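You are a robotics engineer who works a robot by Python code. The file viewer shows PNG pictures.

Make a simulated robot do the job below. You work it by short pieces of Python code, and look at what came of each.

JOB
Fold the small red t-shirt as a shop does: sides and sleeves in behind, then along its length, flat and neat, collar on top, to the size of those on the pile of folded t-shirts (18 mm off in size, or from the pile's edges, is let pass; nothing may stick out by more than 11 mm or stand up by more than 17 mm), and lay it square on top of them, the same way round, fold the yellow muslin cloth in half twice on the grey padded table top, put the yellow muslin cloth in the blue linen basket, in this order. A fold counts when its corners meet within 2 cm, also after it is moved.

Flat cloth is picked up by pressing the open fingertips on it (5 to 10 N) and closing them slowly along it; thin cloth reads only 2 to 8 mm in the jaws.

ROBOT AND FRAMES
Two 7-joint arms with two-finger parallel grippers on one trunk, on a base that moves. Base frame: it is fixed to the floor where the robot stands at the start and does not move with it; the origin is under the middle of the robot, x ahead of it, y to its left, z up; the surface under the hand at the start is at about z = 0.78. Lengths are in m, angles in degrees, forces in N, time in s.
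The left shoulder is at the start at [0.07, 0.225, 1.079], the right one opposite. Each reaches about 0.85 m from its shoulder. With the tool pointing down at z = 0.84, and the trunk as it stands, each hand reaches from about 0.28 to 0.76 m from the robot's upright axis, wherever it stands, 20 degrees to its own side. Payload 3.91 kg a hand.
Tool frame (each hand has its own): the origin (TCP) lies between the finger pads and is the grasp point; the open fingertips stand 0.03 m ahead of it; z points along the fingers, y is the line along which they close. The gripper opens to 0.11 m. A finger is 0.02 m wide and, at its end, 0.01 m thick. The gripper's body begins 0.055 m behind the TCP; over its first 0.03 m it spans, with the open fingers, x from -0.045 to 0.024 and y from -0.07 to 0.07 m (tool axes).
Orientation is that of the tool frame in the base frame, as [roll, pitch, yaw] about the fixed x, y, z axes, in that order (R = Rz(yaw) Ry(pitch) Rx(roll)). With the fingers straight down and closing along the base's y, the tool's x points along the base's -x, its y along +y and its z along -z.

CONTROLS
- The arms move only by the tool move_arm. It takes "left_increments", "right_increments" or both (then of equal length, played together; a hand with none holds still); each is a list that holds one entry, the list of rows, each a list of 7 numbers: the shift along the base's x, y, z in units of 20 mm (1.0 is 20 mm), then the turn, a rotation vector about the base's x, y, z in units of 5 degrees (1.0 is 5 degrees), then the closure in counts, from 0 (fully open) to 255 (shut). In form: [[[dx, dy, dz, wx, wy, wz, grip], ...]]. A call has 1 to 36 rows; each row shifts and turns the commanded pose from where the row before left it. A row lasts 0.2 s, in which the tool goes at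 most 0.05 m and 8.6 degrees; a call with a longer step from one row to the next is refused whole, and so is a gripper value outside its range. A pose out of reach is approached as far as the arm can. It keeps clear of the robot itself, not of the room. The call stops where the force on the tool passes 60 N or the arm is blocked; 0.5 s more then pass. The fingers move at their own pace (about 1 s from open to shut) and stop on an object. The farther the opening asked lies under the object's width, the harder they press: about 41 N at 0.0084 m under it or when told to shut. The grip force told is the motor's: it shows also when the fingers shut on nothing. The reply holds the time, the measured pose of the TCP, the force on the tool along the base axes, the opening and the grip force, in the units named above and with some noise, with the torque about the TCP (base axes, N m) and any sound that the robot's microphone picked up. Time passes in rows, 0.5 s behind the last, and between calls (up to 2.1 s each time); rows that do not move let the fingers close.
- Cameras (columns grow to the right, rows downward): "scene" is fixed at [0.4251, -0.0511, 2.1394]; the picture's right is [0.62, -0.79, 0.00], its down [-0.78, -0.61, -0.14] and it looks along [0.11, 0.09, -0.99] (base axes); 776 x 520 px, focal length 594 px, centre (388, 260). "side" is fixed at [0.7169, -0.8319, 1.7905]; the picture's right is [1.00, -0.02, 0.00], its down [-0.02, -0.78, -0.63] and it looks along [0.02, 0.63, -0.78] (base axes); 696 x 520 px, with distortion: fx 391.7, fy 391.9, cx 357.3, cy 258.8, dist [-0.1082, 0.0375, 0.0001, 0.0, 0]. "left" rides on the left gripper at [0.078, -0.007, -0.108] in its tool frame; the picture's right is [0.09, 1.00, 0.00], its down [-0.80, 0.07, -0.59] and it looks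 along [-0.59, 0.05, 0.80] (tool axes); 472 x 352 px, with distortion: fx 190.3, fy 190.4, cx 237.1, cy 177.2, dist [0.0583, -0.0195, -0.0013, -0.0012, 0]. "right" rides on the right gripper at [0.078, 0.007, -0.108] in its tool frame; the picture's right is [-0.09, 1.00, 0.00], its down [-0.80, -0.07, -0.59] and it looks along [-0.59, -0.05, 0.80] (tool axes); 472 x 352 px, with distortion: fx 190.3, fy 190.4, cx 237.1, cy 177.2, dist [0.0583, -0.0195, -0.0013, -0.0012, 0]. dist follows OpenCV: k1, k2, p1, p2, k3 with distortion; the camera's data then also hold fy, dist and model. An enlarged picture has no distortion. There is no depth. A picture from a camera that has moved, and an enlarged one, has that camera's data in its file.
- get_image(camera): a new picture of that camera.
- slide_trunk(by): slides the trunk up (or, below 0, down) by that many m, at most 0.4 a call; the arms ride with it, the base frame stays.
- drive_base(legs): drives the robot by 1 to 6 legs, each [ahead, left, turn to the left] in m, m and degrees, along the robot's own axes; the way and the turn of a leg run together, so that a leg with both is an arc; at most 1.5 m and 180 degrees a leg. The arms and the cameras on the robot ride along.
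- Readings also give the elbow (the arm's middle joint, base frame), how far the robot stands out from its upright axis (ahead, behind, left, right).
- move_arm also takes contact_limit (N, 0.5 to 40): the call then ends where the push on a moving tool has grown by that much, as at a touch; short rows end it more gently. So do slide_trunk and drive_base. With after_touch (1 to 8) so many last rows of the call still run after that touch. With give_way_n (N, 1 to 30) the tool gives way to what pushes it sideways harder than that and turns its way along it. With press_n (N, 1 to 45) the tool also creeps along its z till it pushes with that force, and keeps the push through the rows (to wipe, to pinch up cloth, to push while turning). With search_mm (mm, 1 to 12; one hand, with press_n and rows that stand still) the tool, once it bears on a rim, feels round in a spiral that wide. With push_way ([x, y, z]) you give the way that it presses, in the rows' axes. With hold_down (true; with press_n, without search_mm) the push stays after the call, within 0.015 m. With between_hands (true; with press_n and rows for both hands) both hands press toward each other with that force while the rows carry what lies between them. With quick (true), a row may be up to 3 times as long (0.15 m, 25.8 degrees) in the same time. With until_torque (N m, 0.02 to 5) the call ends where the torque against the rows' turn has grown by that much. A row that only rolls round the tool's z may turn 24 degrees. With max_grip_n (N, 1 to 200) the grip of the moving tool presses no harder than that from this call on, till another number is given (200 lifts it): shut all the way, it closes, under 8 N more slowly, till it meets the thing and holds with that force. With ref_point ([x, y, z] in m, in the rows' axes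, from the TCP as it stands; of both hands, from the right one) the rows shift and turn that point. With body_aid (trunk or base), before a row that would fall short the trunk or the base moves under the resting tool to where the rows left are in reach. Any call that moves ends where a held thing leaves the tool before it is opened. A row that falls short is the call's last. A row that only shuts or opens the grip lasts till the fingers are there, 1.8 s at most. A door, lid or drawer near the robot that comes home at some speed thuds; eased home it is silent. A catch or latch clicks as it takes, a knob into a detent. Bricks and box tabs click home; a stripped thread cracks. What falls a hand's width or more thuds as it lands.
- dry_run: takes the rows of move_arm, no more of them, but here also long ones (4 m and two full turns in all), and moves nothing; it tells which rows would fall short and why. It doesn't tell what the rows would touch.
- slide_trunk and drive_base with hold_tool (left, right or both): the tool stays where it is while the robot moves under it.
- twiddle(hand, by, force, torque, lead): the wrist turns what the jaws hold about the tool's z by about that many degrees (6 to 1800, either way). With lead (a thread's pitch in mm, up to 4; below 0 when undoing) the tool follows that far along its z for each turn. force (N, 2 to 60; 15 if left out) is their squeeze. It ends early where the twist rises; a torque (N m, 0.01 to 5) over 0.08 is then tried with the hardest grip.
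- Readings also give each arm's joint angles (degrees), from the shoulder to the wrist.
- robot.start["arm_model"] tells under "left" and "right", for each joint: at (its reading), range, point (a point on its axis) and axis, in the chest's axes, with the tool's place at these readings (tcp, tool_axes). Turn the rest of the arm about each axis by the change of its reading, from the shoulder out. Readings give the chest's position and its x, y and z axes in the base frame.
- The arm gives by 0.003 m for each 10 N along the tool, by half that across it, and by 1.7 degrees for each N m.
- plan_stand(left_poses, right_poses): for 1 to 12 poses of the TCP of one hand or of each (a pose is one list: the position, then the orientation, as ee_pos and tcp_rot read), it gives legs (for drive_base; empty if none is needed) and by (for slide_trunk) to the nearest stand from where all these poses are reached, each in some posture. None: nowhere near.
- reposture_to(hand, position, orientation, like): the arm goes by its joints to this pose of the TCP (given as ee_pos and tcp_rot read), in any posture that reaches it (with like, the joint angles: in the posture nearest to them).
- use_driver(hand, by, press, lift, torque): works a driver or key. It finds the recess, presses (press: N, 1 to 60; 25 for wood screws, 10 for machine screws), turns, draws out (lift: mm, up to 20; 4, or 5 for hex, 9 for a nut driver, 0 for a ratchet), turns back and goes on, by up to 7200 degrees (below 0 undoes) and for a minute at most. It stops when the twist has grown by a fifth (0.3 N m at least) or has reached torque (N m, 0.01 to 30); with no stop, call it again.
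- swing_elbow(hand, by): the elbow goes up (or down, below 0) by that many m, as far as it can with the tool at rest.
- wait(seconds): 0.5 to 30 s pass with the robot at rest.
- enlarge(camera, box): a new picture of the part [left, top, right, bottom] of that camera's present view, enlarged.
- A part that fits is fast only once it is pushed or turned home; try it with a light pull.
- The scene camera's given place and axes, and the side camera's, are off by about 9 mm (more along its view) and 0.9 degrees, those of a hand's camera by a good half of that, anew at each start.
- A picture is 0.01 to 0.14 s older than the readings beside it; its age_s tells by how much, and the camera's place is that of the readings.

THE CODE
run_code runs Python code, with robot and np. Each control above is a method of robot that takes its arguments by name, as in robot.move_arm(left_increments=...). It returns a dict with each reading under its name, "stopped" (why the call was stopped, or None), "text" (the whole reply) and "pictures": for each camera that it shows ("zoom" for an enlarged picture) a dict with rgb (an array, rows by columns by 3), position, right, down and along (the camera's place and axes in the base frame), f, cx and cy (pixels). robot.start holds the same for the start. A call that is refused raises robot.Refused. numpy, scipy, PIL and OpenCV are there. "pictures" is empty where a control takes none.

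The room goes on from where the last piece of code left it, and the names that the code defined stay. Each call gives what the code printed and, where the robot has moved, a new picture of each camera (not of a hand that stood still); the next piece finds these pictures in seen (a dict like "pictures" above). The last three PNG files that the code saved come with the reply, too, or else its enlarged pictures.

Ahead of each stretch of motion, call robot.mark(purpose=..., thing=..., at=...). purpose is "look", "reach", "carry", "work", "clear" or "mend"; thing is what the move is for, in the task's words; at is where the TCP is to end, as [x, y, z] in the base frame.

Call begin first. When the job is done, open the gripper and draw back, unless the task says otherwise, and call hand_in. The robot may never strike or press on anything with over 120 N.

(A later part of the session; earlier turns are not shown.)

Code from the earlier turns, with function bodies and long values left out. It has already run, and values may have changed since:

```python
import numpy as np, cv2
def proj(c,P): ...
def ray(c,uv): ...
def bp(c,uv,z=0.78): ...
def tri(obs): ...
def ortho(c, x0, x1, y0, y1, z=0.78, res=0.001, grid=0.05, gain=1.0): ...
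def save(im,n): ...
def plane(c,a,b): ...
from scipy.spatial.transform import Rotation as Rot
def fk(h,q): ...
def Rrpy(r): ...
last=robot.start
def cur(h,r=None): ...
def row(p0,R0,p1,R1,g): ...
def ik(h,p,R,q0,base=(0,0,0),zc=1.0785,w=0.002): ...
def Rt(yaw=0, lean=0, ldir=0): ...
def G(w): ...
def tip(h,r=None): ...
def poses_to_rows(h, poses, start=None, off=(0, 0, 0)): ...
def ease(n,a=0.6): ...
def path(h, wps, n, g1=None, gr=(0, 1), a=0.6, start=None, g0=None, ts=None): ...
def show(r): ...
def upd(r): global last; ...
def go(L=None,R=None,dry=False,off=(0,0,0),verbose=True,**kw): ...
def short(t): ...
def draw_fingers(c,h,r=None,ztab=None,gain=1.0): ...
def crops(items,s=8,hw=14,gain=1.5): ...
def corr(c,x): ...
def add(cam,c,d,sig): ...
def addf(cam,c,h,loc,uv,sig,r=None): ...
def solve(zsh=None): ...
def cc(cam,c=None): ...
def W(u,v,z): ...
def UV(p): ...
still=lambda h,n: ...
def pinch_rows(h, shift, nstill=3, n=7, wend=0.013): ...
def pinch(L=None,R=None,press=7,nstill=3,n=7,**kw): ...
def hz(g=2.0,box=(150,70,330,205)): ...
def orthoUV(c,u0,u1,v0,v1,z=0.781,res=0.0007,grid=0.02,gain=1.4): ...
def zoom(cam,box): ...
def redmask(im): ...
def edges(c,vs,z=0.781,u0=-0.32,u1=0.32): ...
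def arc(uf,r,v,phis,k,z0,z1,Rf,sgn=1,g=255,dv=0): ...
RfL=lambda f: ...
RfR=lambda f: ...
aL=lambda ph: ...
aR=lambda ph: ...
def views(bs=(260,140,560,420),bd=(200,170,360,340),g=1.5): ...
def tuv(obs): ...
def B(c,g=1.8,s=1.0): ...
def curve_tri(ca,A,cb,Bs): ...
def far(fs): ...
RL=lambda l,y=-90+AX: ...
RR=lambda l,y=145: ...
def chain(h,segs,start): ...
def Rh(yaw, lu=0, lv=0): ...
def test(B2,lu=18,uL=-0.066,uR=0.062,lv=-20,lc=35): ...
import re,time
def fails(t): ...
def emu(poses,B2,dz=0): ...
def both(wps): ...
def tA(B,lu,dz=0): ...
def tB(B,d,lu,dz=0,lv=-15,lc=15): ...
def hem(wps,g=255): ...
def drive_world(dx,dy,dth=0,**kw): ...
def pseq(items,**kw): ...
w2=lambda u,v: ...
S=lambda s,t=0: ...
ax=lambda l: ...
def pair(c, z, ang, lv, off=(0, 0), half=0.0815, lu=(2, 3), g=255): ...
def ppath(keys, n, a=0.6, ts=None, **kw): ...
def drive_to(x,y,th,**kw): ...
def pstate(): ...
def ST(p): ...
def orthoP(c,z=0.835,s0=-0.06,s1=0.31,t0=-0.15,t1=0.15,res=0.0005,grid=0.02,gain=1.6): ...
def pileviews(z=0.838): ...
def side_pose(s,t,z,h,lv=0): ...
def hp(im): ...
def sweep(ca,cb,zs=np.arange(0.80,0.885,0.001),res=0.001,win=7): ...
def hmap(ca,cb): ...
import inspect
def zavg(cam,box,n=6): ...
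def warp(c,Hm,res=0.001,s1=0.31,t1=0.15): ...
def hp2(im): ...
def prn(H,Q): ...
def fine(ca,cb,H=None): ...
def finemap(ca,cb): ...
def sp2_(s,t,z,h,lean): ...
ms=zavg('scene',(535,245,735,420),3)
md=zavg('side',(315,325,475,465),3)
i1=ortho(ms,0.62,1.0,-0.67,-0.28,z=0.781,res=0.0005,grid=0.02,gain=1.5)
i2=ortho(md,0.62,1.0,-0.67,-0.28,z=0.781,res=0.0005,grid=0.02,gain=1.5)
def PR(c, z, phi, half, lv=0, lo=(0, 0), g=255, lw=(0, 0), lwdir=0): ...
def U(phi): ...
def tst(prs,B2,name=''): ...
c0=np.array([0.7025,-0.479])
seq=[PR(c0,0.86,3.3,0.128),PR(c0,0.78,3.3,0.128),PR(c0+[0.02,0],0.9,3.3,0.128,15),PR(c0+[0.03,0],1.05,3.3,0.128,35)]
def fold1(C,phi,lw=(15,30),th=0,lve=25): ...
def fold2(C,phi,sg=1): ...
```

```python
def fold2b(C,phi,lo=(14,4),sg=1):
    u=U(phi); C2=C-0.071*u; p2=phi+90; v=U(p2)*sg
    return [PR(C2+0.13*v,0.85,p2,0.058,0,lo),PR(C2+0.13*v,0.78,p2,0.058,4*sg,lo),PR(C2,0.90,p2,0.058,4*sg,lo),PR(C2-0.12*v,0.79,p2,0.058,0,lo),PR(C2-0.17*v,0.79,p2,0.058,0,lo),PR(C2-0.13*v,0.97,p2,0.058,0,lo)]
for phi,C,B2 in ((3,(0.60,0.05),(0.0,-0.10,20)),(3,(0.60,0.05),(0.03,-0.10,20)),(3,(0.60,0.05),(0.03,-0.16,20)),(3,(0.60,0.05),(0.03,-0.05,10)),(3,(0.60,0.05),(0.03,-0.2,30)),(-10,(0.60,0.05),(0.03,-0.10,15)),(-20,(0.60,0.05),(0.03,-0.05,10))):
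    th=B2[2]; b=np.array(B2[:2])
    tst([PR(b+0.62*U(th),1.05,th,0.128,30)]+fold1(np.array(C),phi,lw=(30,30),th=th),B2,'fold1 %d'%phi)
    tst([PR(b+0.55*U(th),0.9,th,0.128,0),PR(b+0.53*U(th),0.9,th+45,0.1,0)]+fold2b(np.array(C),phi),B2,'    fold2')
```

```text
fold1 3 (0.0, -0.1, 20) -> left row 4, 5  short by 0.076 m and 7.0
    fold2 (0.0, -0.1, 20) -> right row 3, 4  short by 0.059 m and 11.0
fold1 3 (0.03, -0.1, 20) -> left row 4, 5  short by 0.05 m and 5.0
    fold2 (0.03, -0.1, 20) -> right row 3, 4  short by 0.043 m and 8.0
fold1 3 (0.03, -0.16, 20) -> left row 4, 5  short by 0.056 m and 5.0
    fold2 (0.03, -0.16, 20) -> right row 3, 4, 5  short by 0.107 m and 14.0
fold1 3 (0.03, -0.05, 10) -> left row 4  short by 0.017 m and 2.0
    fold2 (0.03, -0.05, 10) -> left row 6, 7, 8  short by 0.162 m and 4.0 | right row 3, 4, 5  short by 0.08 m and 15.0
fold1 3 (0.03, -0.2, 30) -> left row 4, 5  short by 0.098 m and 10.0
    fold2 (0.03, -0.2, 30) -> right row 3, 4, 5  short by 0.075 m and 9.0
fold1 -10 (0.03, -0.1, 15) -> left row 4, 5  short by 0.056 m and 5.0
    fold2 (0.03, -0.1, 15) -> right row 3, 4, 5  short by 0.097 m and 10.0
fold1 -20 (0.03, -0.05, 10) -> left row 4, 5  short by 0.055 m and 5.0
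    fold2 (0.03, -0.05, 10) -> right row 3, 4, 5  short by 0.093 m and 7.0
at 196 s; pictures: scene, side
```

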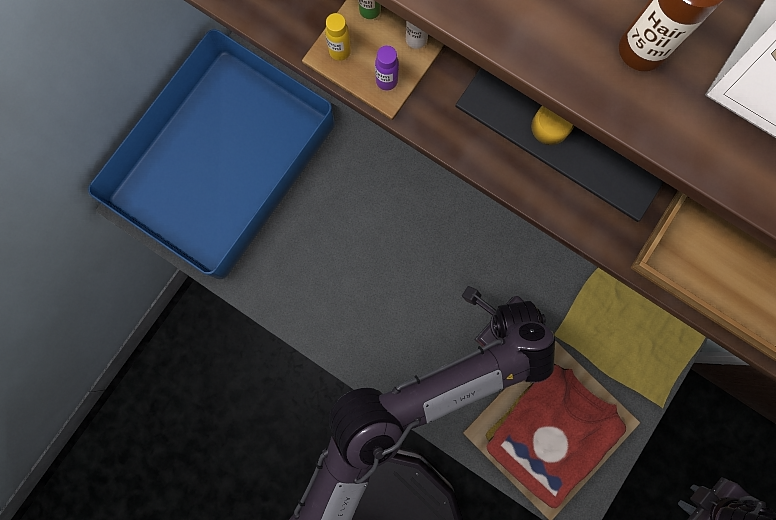

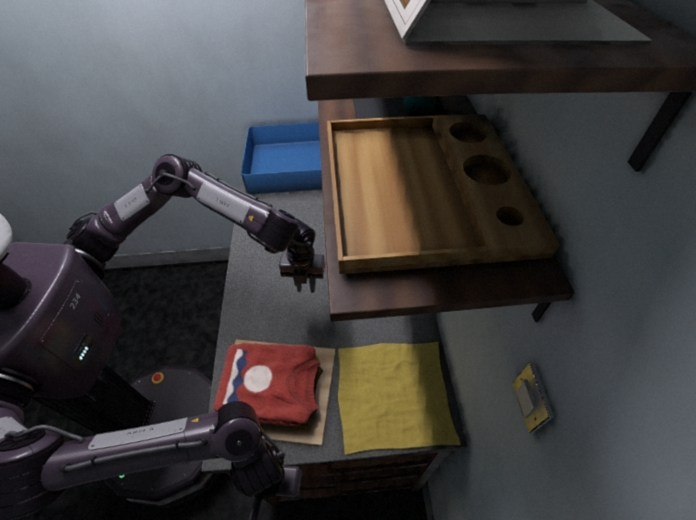

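```python
def f2rel(d,e,p2,lo,sg=1,half=0.058):
    C2=np.array([d,e]); v=U(p2)*sg
    return [PR((0.55,0),0.9,0,0.128,0),PR((0.53,0),0.9,p2*0.6,0.1,0),PR(C2+0.13*v,0.85,p2,half,0,lo),PR(C2+0.13*v,0.78,p2,half,4*sg,lo),PR(C2,0.90,p2,half,4*sg,lo),PR(C2-0.12*v,0.79,p2,half,0,lo),PR(C2-0.17*v,0.79,p2,half,0,lo),PR(C2-0.13*v,0.95,p2,half,0,lo)]
def q(prs,B2=(0,0,0)):
    t=go(emu([p[0] for p in prs],B2),emu([p[1] for p in prs],B2),dry=True); return t
t0_=time.time()
for p2 in (45,60,73):
  for lo in ((9,9),(16,2)):
    for d in (0.48,0.53):
      for e in (-0.06,0.0,0.06):
        t=q(f2rel(d,e,p2,lo)); f=fails(t)
        print(p2,lo,d,e,'OK' if t.startswith('every') else {k:(v[0],v[1][:45]) for k,v in f.items()})
print(time.time()-t0_)
```

```text
45 (9, 9) 0.48 -0.06 OK
45 (9, 9) 0.48 0.0 OK
45 (9, 9) 0.48 0.06 {'right': ([3, 4], "the arm would meet the robot's body")}
45 (9, 9) 0.53 -0.06 {'right': ([3, 4], 'joint 3 at its end')}
45 (9, 9) 0.53 0.0 {'right': ([3, 4], 'joint 3 at its end')}
45 (9, 9) 0.53 0.06 {'right': ([3, 4, 5], 'joint 3 at its end')}
45 (16, 2) 0.48 -0.06 OK
45 (16, 2) 0.48 0.0 {'right': ([3], "the arm would meet the robot's body")}
45 (16, 2) 0.48 0.06 {'right': ([3, 4], "the arm would meet the robot's body")}
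45 (16, 2) 0.53 -0.06 {'right': ([3, 4], 'joint 3 at its end')}
45 (16, 2) 0.53 0.0 {'right': ([3, 4], 'joint 3 at its end')}
45 (16, 2) 0.53 0.06 {'right': ([3, 4, 5], 'joint 3 at its end')}
60 (9, 9) 0.48 -0.06 OK
60 (9, 9) 0.48 0.0 {'right': ([3, 4], "the arm would meet the robot's body")}
60 (9, 9) 0.48 0.06 {'right': ([3, 4, 5], "the arm would meet the robot's body")}
60 (9, 9) 0.53 -0.06 {'right': ([3, 4], 'joint 3 at its end')}
60 (9, 9) 0.53 0.0 {'right': ([3, 4, 5], 'joint 3 at its end')}
60 (9, 9) 0.53 0.06 {'right': ([3, 4, 5], 'joint 3 at its end')}
60 (16, 2) 0.48 -0.06 OK
60 (16, 2) 0.48 0.0 {'right': ([3, 4], "the arm would meet the robot's body")}
60 (16, 2) 0.48 0.06 {'right': ([3, 4, 5], "the arm would meet the robot's body")}
60 (16, 2) 0.53 -0.06 {'right': ([3, 4], 'joint 3 at its end')}
60 (16, 2) 0.53 0.0 {'right': ([3, 4], 'joint 3 at its end')}
60 (16, 2) 0.53 0.06 {'right': ([3, 4, 5], "the arm would meet the robot's body")}
73 (9, 9) 0.48 -0.06 {'left': ([7, 8], "the arm would meet the robot's body")}
73 (9, 9) 0.48 0.0 {'left': ([8], 'joint 5, 7 at its end'), 'right': ([3, 4], "the arm would meet the robot's body")}
73 (9, 9) 0.48 0.06 {'left': ([7, 8], 'joint 5, 7 at its end'), 'right': ([3, 4, 5], "the arm would meet the robot's body")}
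73 (9, 9) 0.53 -0.06 {'left': ([7, 8], "the arm would meet the robot's body"), 'right': ([3, 4], 'joint 3 at its end')}
73 (9, 9) 0.53 0.0 {'right': ([3, 4, 5], 'joint 3 at its end')}
73 (9, 9) 0.53 0.06 {'right': ([3, 4, 5], "the arm would meet the robot's body")}
73 (16, 2) 0.48 -0.06 {'left': ([6, 7, 8], 'joint 5, 7 at its end')}
73 (16, 2) 0.48 0.0 {'left': ([6, 7, 8], 'joint 5, 7 at its end'), 'right': ([3, 4], "the arm would meet the robot's body")}
73 (16, 2) 0.48 0.06 {'left': ([6, 7, 8], 'joint 5, 7 at its end'), 'right': ([3, 4, 5], "the arm would meet the robot's body")}
73 (16, 2) 0.53 -0.06 {'left': ([7], "the arm would meet the robot's body"), 'right': ([3, 4], "the arm would meet the robot's body")}
73 (16, 2) 0.53 0.0 {'right': ([3, 4, 5], "the arm would meet the robot's body")}
73 (16, 2) 0.53 0.06 {'right': ([3, 4, 5], "the arm would meet the robot's body")}
12.023002862930298
at 196 s; pictures: scene, side
```

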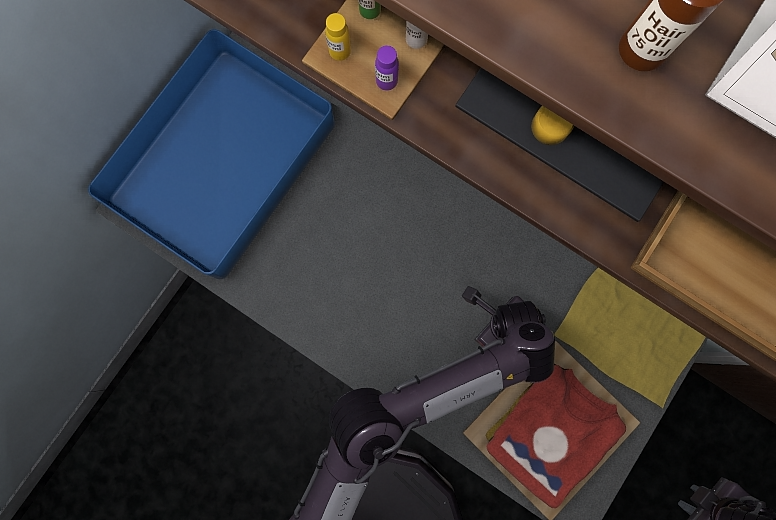

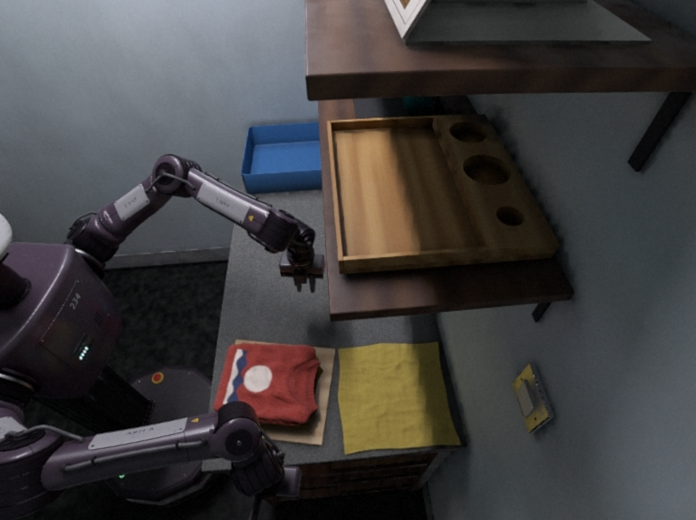

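```python
def f1rel(d,e,phi,lvf=15,lve=25,lw=(25,12)):
    u=U(phi); F=np.array([d,e])-0.071*u
    return [PR((0.66,-0.02),1.05,5,0.128,35),PR(F-0.035*u,1.05,phi,0.128,0,lw=lw),PR(F+0.10*u,0.95,phi,0.128,lvf/2,lw=(lw[0]/2,lw[1]/2)),PR(F+0.237*u,0.85,phi,0.128,lvf),PR(F+0.13*u,0.87,phi,0.128,lvf),PR(F+0.03*u,0.79,phi,0.128,lve),PR(F-0.025*u,0.80,phi,0.128,lve)]
for phi in (-30,-38):
  for d in (0.48,0.50):
    for e in (-0.07,-0.03):
      for lw in ((25,12),(10,0)):
        t=q(f1rel(d,e,phi,lw=lw)); f=fails(t)
        print(phi,d,e,lw,'OK' if t.startswith('every') else {k:(v[0],v[1][:45]) for k,v in f.items()},short(t)[-22:])
      t=q(f2rel(d,e,phi+90,(9,9))); f=fails(t)
      print('    f2','OK' if t.startswith('every') else {k:(v[0],v[1][:45]) for k,v in f.items()},short(t)[-22:])
```

```text
-30 0.48 -0.07 (25, 12) OK OK
-30 0.48 -0.07 (10, 0) OK OK
    f2 OK OK
-30 0.48 -0.03 (25, 12) OK OK
-30 0.48 -0.03 (10, 0) OK OK
    f2 OK OK
-30 0.5 -0.07 (25, 12) OK OK
-30 0.5 -0.07 (10, 0) OK OK
    f2 {'right': ([3], 'joint 3 at its end')} ort by 0.008 m and 2.0
-30 0.5 -0.03 (25, 12) OK OK
-30 0.5 -0.03 (10, 0) OK OK
    f2 {'right': ([3, 4], 'joint 3 at its end')} ort by 0.024 m and 4.0
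-38 0.48 -0.07 (25, 12) OK OK
-38 0.48 -0.07 (10, 0) OK OK
    f2 OK OK
-38 0.48 -0.03 (25, 12) OK OK
-38 0.48 -0.03 (10, 0) OK OK
    f2 OK OK
-38 0.5 -0.07 (25, 12) {'left': ([4], "the arm would meet the robot's body")} ort by 0.019 m and 1.0
-38 0.5 -0.07 (10, 0) {'left': ([4], 'joint 3 at its end')} ort by 0.021 m and 1.0
    f2 {'right': ([3], 'joint 3 at its end')} ort by 0.006 m and 1.0
-38 0.5 -0.03 (25, 12) OK OK
-38 0.5 -0.03 (10, 0) OK OK
    f2 {'right': ([3], 'joint 3 at its end')} ort by 0.022 m and 4.0
at 196 s; pictures: scene, side
```

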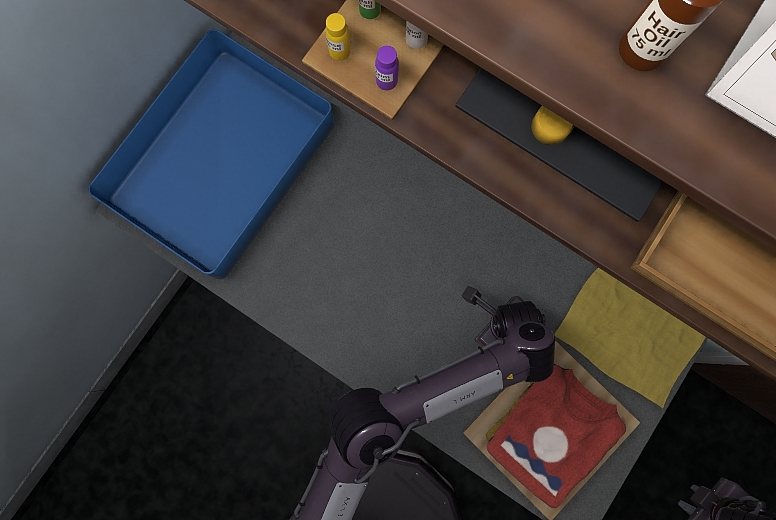

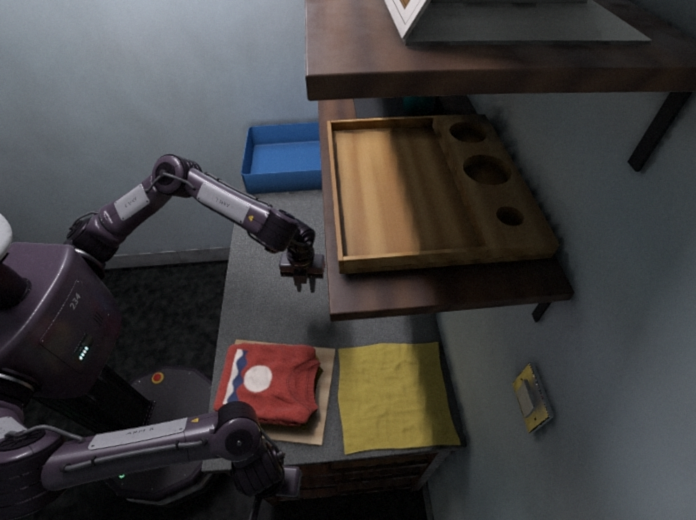

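```python
gL=np.array([0.696,-0.3485]); gR=np.array([0.710,-0.6065])
robot.mark(purpose='reach',thing='yellow muslin cloth',at=[0.696,-0.3485,0.825])
drive_to(0.053,-0.41,-3.0)
(_,RL0,_),(_,RR0,_)=PR((0,0),0,3.5,0.128)
L=path('left',[(np.r_[gL+[0,0.03],0.85],RL0),(np.r_[gL,0.796],RL0)],8,g1=G(0.024))
R=path('right',[(np.r_[gR+[-0.005,-0.025],0.85],RR0),(np.r_[gR,0.796],RR0)],8,g1=G(0.024))
t=go(L,R,dry=True); print(short(t))
if not fails(t):
    go(L,R)
def hf(zt=0.781,box=(160,75,320,195),g=1.7):
    ims=[]
    for h in ('left','right'):
        c=zoom(h,box); ims.append(draw_fingers(c,h,ztab=zt,gain=g))
    save(cv2.resize(np.hstack(ims),None,fx=1.6,fy=1.6,interpolation=cv2.INTER_CUBIC),'hz.png')
hf()
```

```text
t 198.1 stopped None
  left tip [ 0.6781 -0.2019  0.8945] rot [-179.8, 0.2, 87.0] F [3.4, 1.3, -1.5] w 0.0265 gf 0.1 q [122.8, 20.5, -135.5, 65.1, -73.6, 41.2, 38.2]
  right tip [ 0.6642 -0.7019  0.8947] rot [179.9, -0.1, -92.8] F [1.6, 1.6, -0.4] w 0.0289 gf 0.0 q [121.9, 19.4, -139.0, 60.2, -73.1, 43.8, 34.1]
  base [0.0558, -0.4066, -2.8] chest [0.0614, -0.4091, 1.0781]
OK
t 200.9 stopped None
  left tip [ 0.6965 -0.3481  0.7955] rot [-179.9, 0.0, 93.5] F [0.6, -0.7, -0.4] w 0.0265 gf 0.1 q [105.2, 0.8, -129.2, 47.5, -69.8, 37.0, 54.6]
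  right tip [ 0.7095 -0.6067  0.7957] rot [-179.9, 0.0, -86.6] F [3.3, 1.7, 0.7] w 0.0261 gf 0.1 q [105.0, 3.4, -138.4, 42.3, -65.7, 44.2, 36.0]
  base [0.0558, -0.4066, -2.7] chest [0.0619, -0.4094, 1.0781]
at 201 s; pictures: scene, right, left, side, hz.png
```

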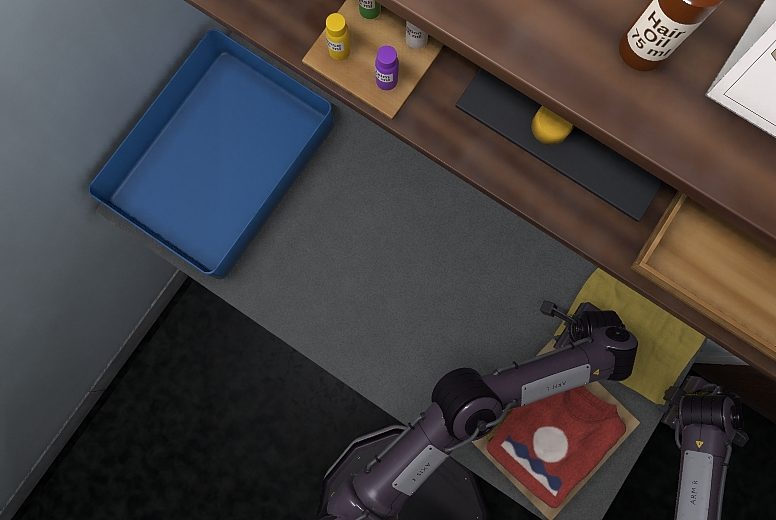

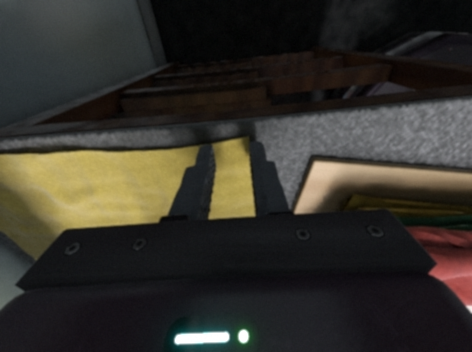

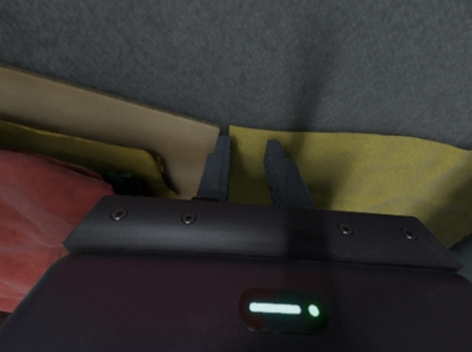

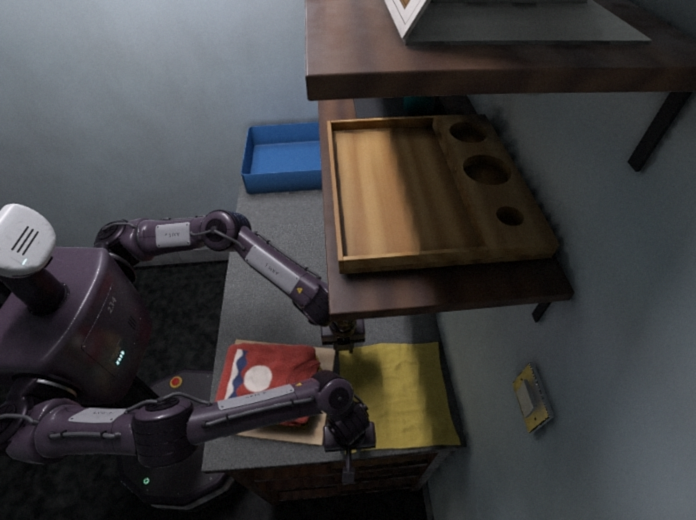

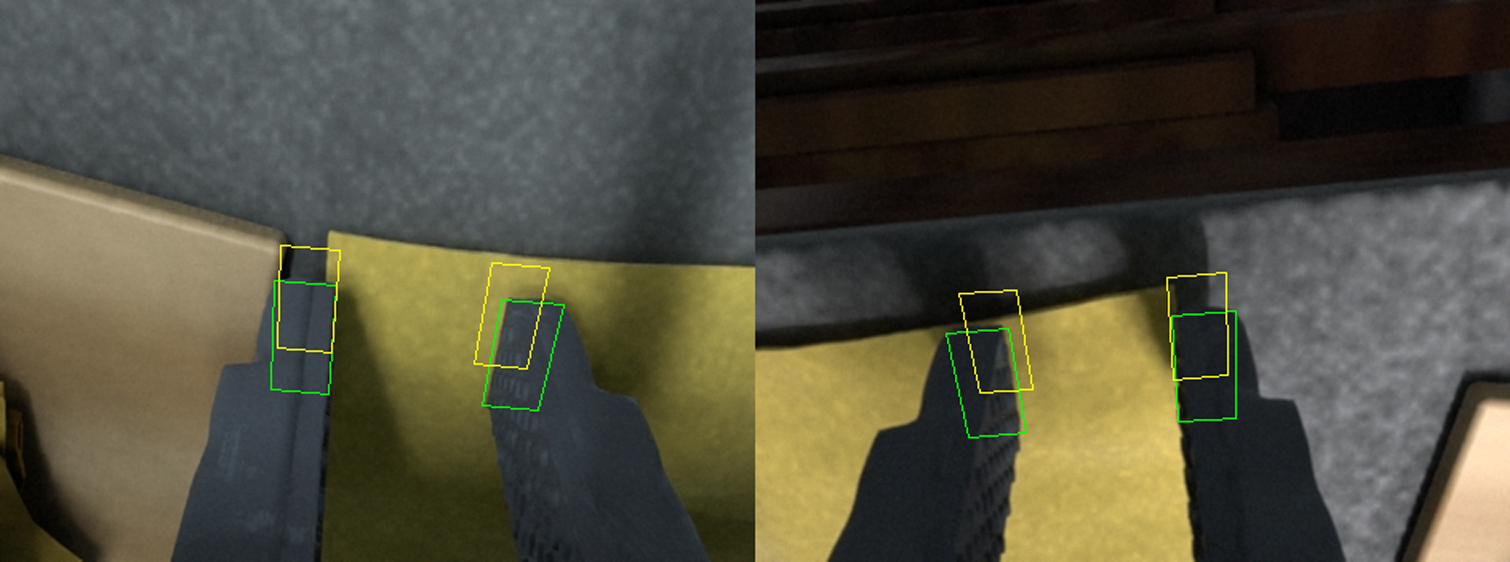

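```python
gL=np.array([0.7000,-0.3485]); gR=np.array([0.7125,-0.6015])
robot.mark(purpose='reach',thing='yellow muslin cloth',at=[0.70,-0.3485,0.811])
go(path('left',[(np.r_[gL,0.790],RL0),(np.r_[gL,0.7822],RL0)],4,a=0.3),path('right',[(np.r_[gR,0.790],RR0),(np.r_[gR,0.7822],RR0)],4,a=0.3))
u3=np.r_[U(3.5),0]
r=pinch(u3,u3,press=7,nstill=4,n=6,push_way=[0,0,-1])
hf()
```

```text
t 202.6 stopped None
  left tip [ 0.7004 -0.3487  0.7825] rot [-179.8, 0.0, 93.4] F [0.6, 1.0, 0.0] w 0.0222 gf 0.0 q [103.2, -0.5, -130.3, 44.8, -69.0, 37.4, 54.0]
  right tip [ 0.7131 -0.6008  0.7824] rot [-179.9, 0.0, -86.5] F [0.5, 1.6, 1.5] w 0.0242 gf 0.0 q [102.7, 1.6, -139.4, 39.3, -64.7, 44.9, 36.3]
  base [0.0558, -0.4066, -2.7] chest [0.062, -0.4094, 1.0781]
t 211.8 stopped None
  left tip [ 0.7078 -0.3479  0.7819] rot [-179.9, 0.4, 93.5] F [-1.2, 0.4, 6.8] w 0.0012 gf 0.9 q [101.5, -3.1, -133.0, 38.9, -68.7, 40.8, 52.0]
  right tip [ 0.7207 -0.6005  0.7815] rot [179.8, 0.2, -86.5] F [-5.1, 0.2, 7.8] w 0.0016 gf 1.3 q [99.8, -2.8, -145.7, 31.1, -63.0, 52.3, 35.6]
  base [0.0558, -0.4066, -2.7] chest [0.0583, -0.4091, 1.0782]
at 212 s; pictures: scene, right, left, side, hz.png
```

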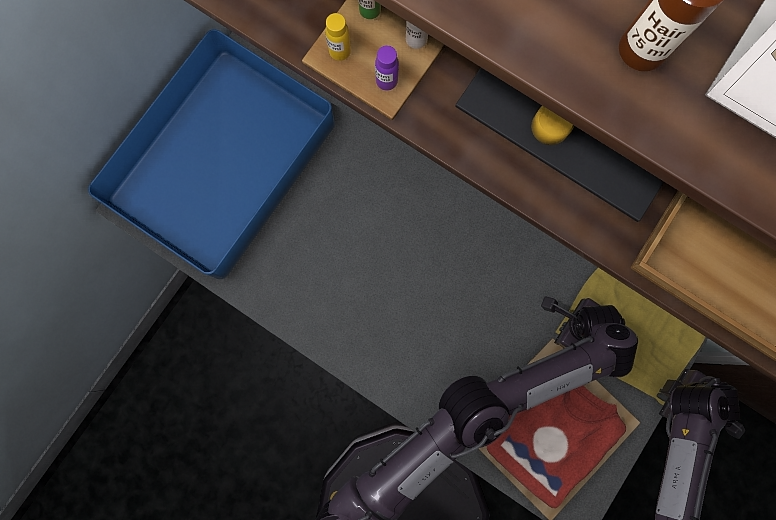

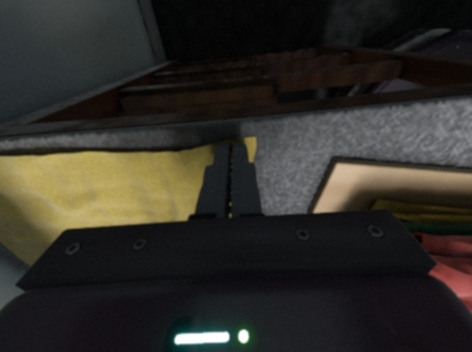

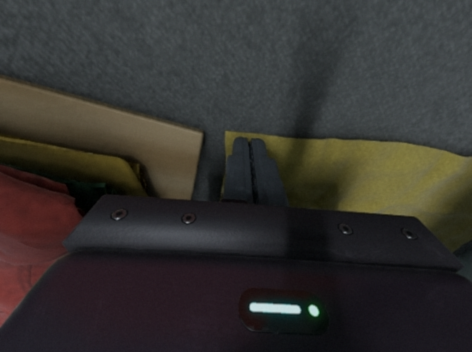

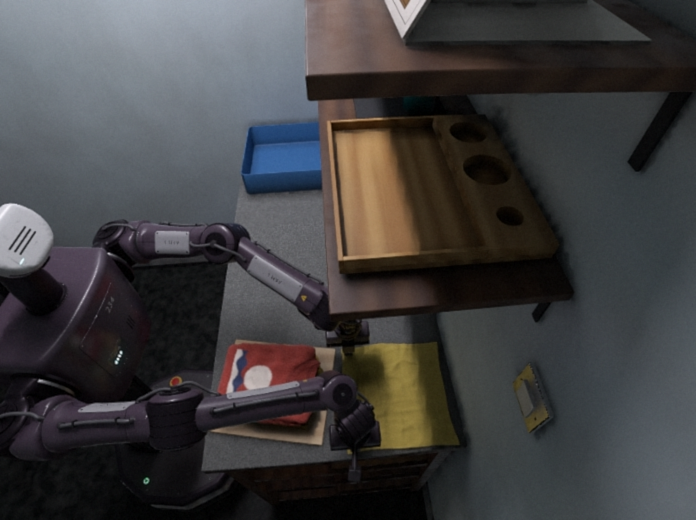

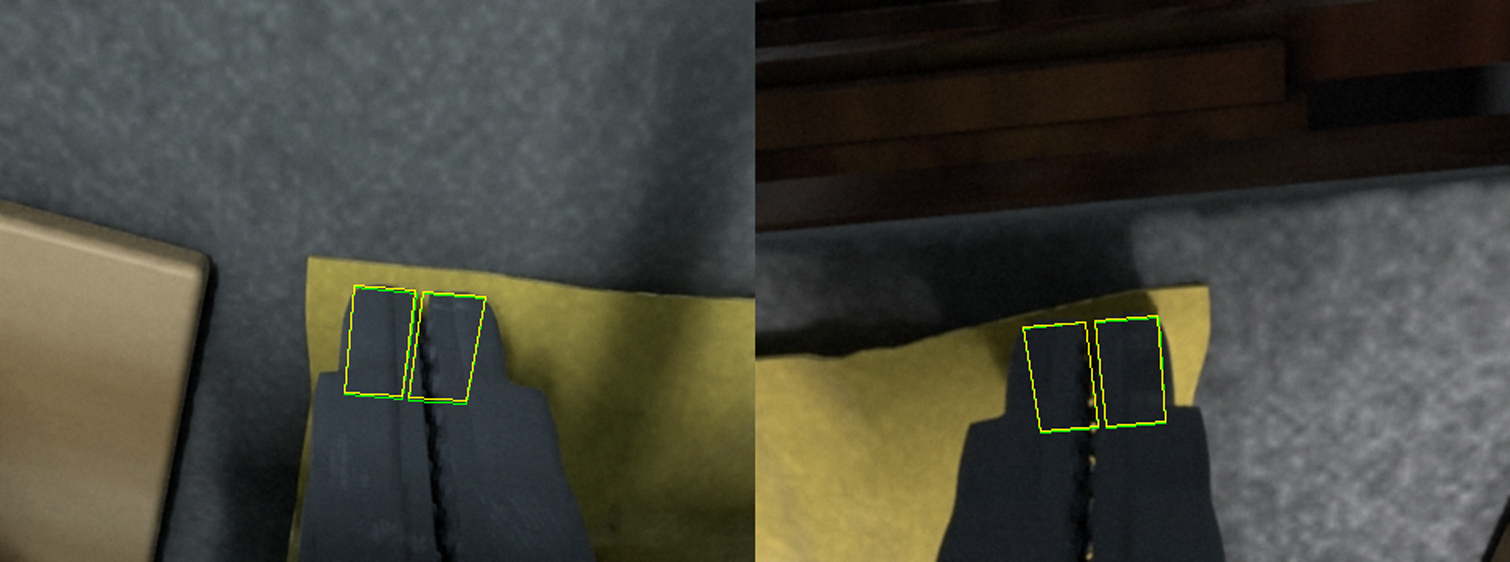

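```python
r=robot.get_image(camera='left'); print(r['text'][:900])
print(last['text'][:600])
hf(box=(205,115,275,168),g=2.0)
```

```text
taken
time: 211.8
left_ee_pos: [0.7078, -0.3477, 0.8119]
left_tcp_rot: [-179.9, 0.4, 93.5]
left_ft_force: [-1.2, 0.4, 6.8]
left_mean force: [-1.38, 0.39, 6.94]
left_ft_torque: [-0.32, 0.55, 0.07]
left_gripper_width: 0.0012
left_grip_force: 0.9
left_joint angles: [101.5, -3.1, -133.0, 38.9, -68.7, 40.8, 52.0]
left_elbow: [0.431, -0.234, 1.124]
right_ee_pos: [0.7208, -0.6006, 0.8115]
right_tcp_rot: [179.8, 0.2, -86.5]
right_ft_force: [-5.1, 0.2, 7.8]
right_mean force: [-5.23, 0.43, 7.93]
right_ft_torque: [-0.15, 0.05, 0.01]
right_gripper_width: 0.0016
right_grip_force: 1.3
right_joint angles: [99.8, -
at 212 s; pictures: hz.png
```

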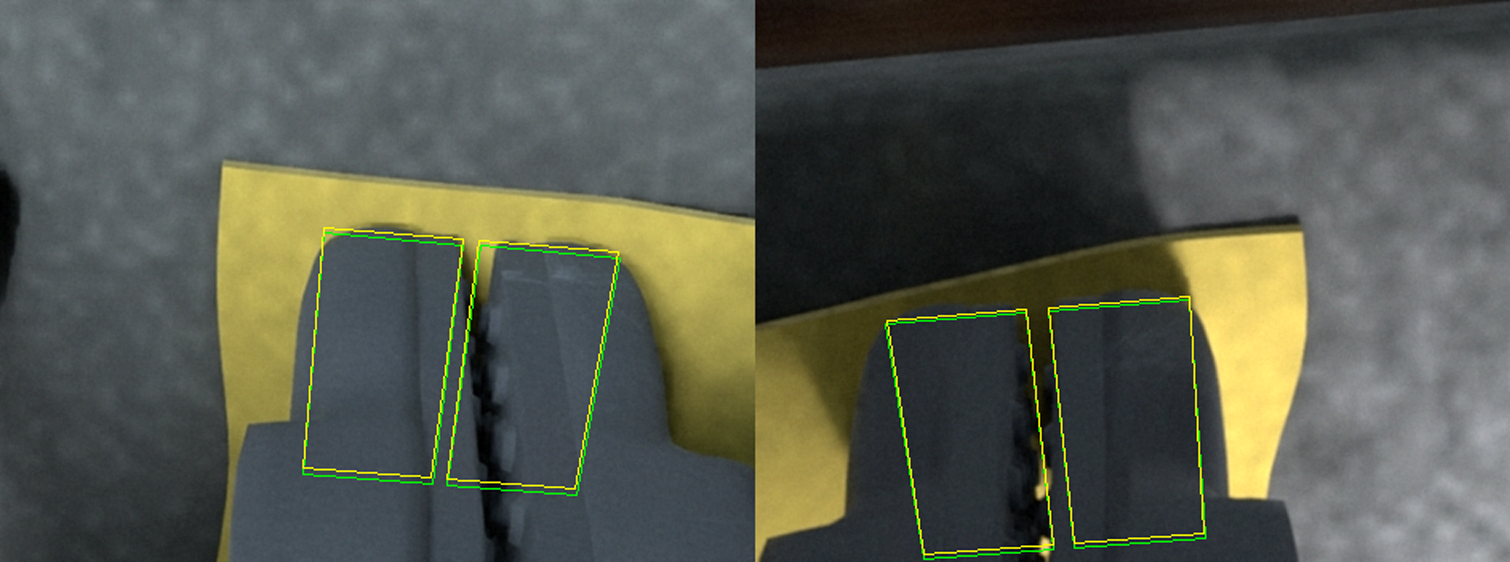

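```python
robot.mark(purpose='carry',thing='yellow muslin cloth',at=[0.708,-0.348,0.829])
go(path('left',[(tip('left')+[0,0,0.018],RL0)],3,a=0.3),path('right',[(tip('right')+[0,0,0.018],RR0)],3,a=0.3))
hf()
a=zoom('side',(310,325,400,395)); save(B(a,2.0,1.2),'p2.png')
```

```text
t 213.2 stopped None
  left tip [ 0.71  -0.348  0.796] rot [179.6, -0.3, 93.5] F [0.9, -1.5, -0.7] w 0.0 gf 32.0 q [103.5, -2.7, -132.1, 40.6, -70.2, 40.1, 52.0]
  right tip [ 0.7233 -0.6009  0.7951] rot [-179.8, 0.1, -86.3] F [2.0, 0.0, -1.3] w 0.0 gf 32.1 q [102.1, -1.7, -143.9, 33.5, -64.6, 50.8, 34.9]
  base [0.0558, -0.4066, -2.7] chest [0.0621, -0.4093, 1.0781]
at 213 s; pictures: scene, right, left, side, hz.png, p2.png
```

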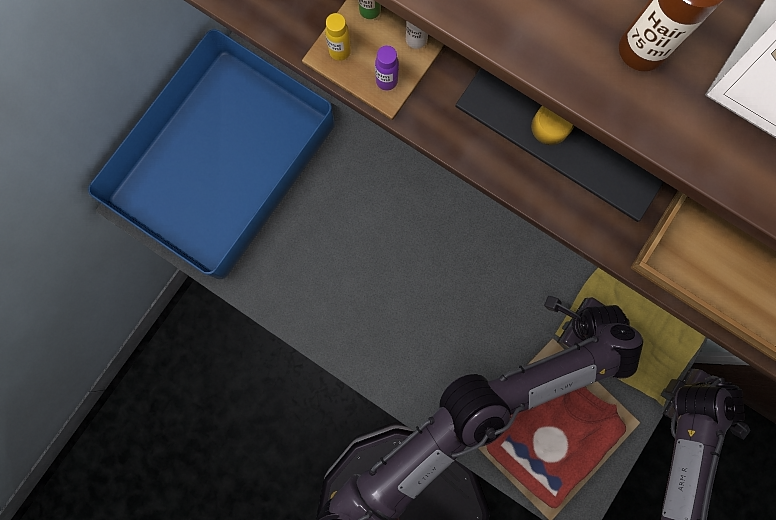

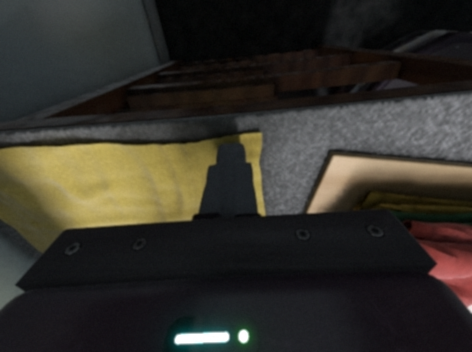

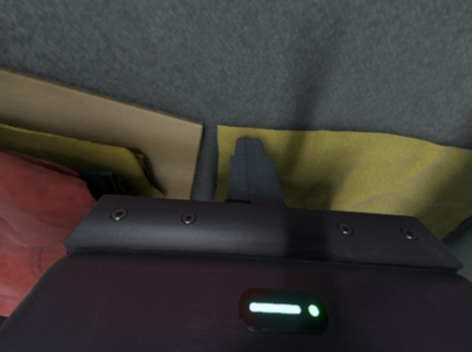

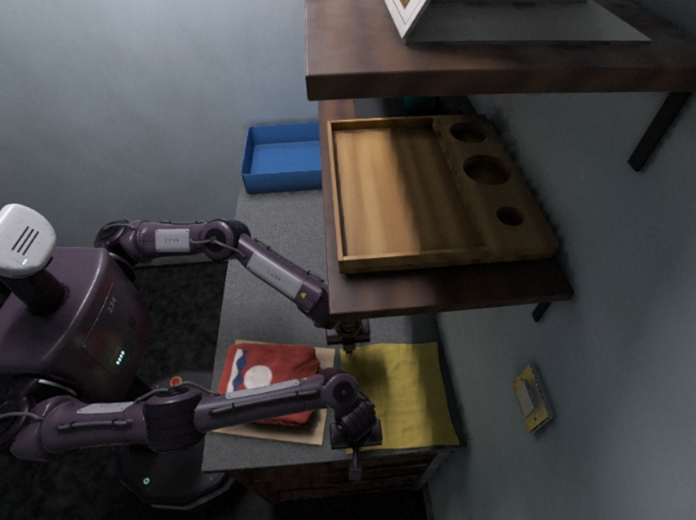

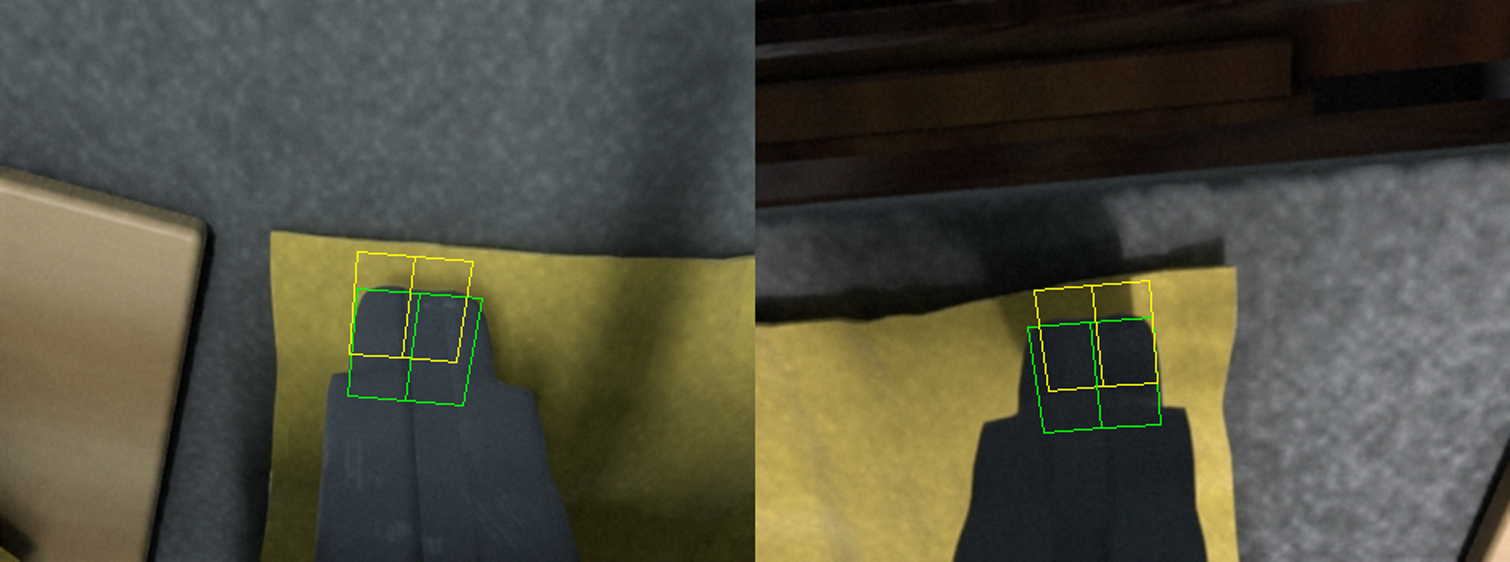

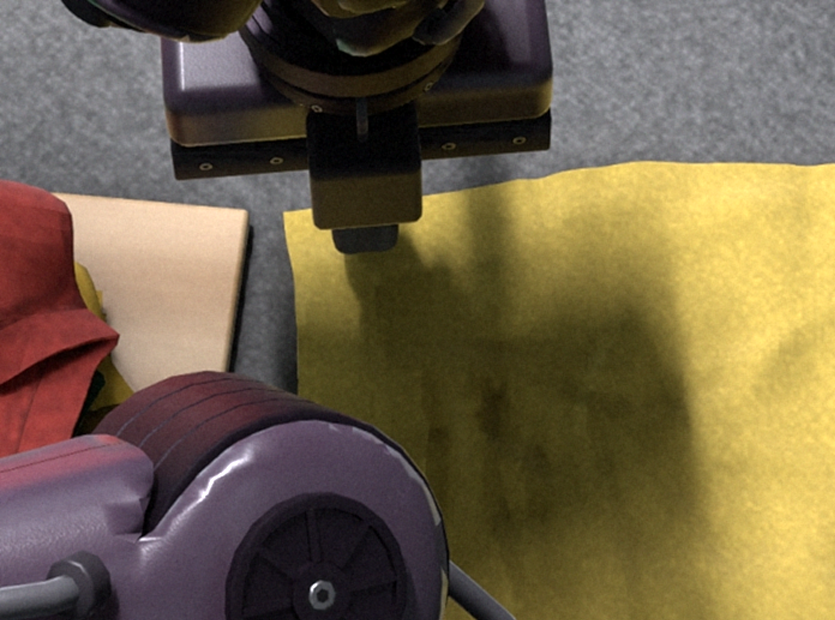

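```python
cl=zoom('left',(160,75,320,195)); cr=zoom('right',(160,75,320,195))
k=1.6
print(cl['rgb'].shape)
print(bp(cl,(271/k,231/k),0.7815), bp(cr,((1236-755)/k,267/k),0.784), bp(cl,(520/k,253/k),0.7815), bp(cr,((1000-755)/k,293/k),0.784))
```

```text
(351, 472, 3)
[[ 0.6844 -0.337   0.7815]] [[ 0.6997 -0.615   0.784 ]] [[ 0.7271 -0.3347  0.7815]] [[ 0.7393 -0.6111  0.784 ]]
at 213 s; pictures: 605_zoom.png, 606_zoom.png
```

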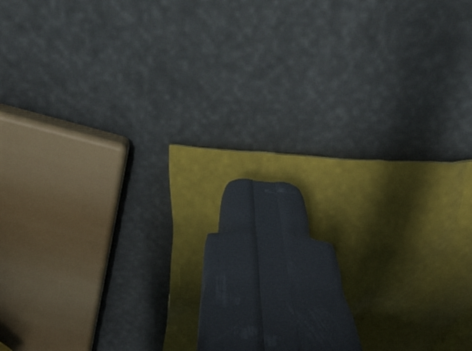

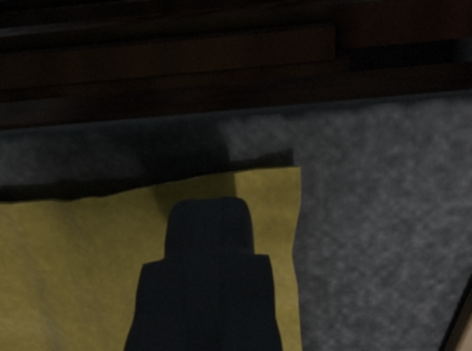

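```python
gL=np.array([0.7150,-0.3475]); gR=np.array([0.7300,-0.6020])
L=path('left',[(np.r_[gL,0.795],RL0),(np.r_[gL,0.792],RL0),(np.r_[gL,0.7825],RL0)],7,g1=G(0.044),gr=(0,0.2),a=0.3,ts=[0.4,0.7,1.0])
R=path('right',[(np.r_[gR,0.795],RR0),(np.r_[gR,0.792],RR0),(np.r_[gR,0.7825],RR0)],7,g1=G(0.044),gr=(0,0.2),a=0.3,ts=[0.4,0.7,1.0])
t=go(L+[(np.r_[gL,0.776],RL0,100)],R+[(np.r_[gR,0.776],RR0,100)],dry=True); print(short(t))
if not fails(t):
    robot.mark(purpose='mend',thing='yellow muslin cloth',at=[0.715,-0.3475,0.811])
    go(L,R)
    hf()
```

```text
OK
t 215.5 stopped None
  left tip [ 0.7145 -0.3476  0.7824] rot [-179.9, -0.1, 93.5] F [3.3, -1.8, -1.5] w 0.0437 gf 0.1 q [101.1, -4.7, -134.6, 36.2, -69.2, 42.5, 51.0]
  right tip [ 0.7271 -0.6007  0.7826] rot [-179.8, -0.2, -86.7] F [0.5, 1.0, 0.3] w 0.0441 gf 0.1 q [97.9, -4.4, -145.1, 25.9, -66.8, 52.3, 31.7]
  base [0.0558, -0.4066, -2.7] chest [0.0621, -0.4093, 1.0776]
at 216 s; pictures: scene, right, left, side, hz.png
```

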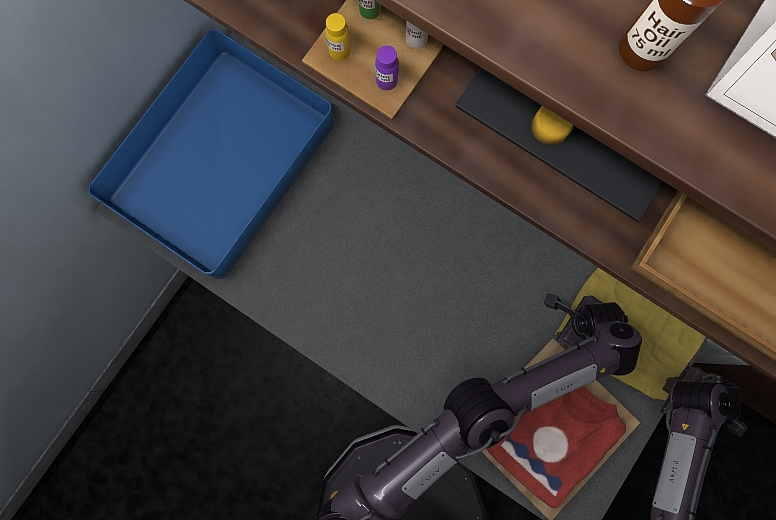

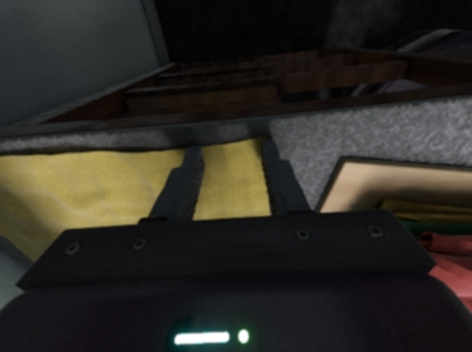

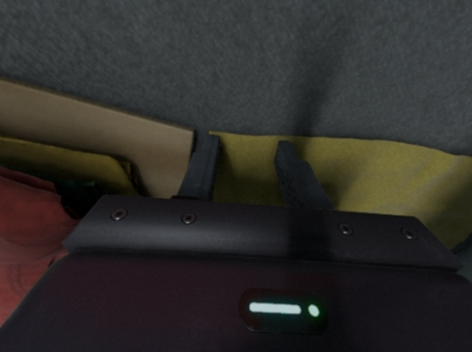

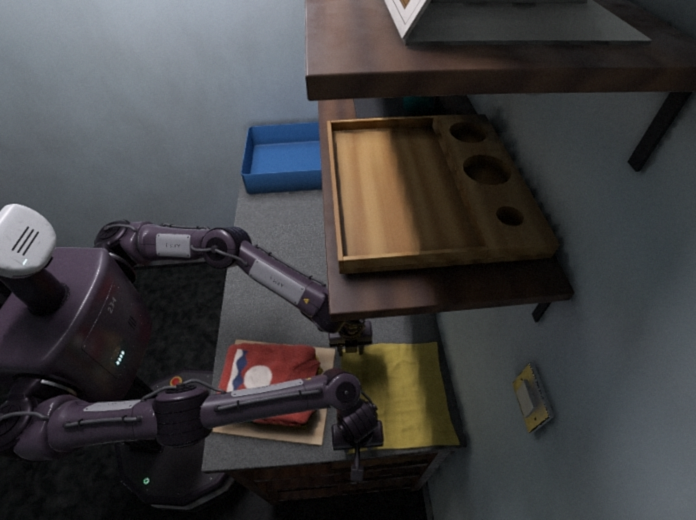

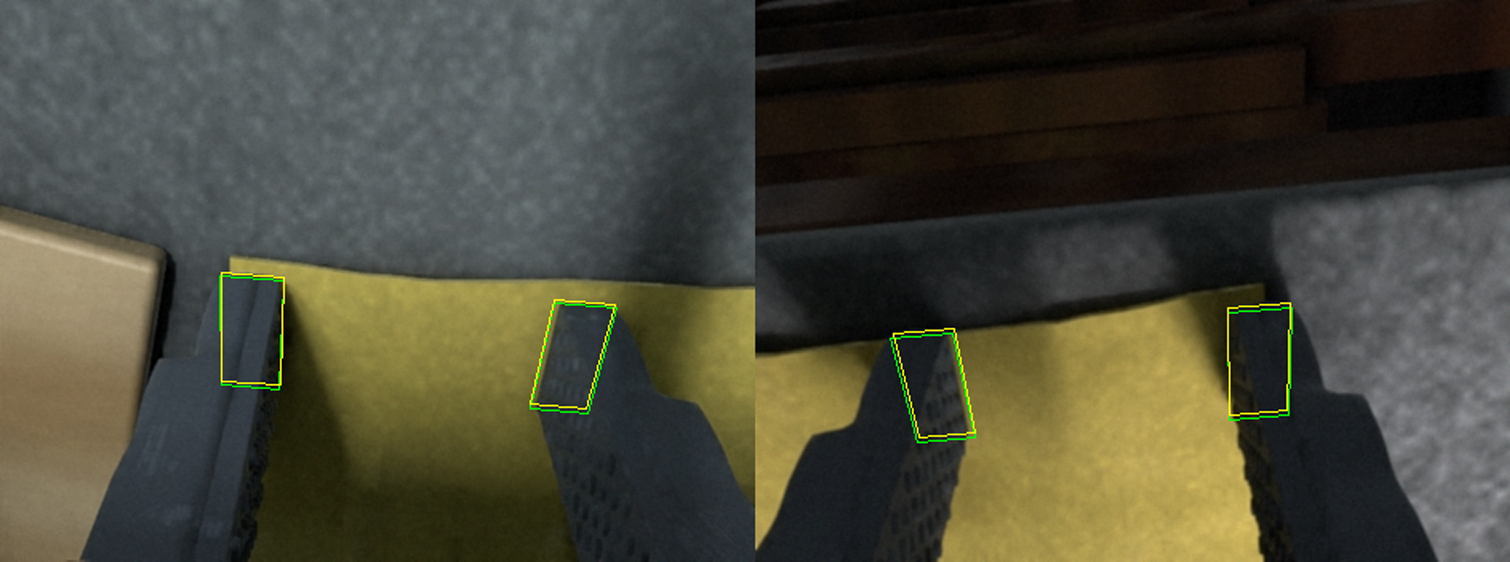

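```python
r=pinch(-u3*0.8,-u3*0.8,press=8,nstill=4,n=8,push_way=[0,0,-1])
hf()
```

```text
t 219.5 stopped None
  left tip [ 0.7003 -0.348   0.7818] rot [179.5, 0.2, 93.7] F [7.2, -0.8, 8.6] w 0.0086 gf 20.6 q [102.8, 0.6, -128.2, 45.5, -69.6, 34.9, 53.9]
  right tip [ 0.7119 -0.6008  0.7816] rot [-179.6, -0.1, -86.6] F [4.0, 3.2, 6.8] w 0.0023 gf 41.0 q [100.7, 2.0, -133.9, 36.2, -69.9, 40.5, 31.4]
  base [0.0559, -0.4066, -2.7] chest [0.0607, -0.409, 1.0777]
at 220 s; pictures: scene, right, left, side, hz.png
```

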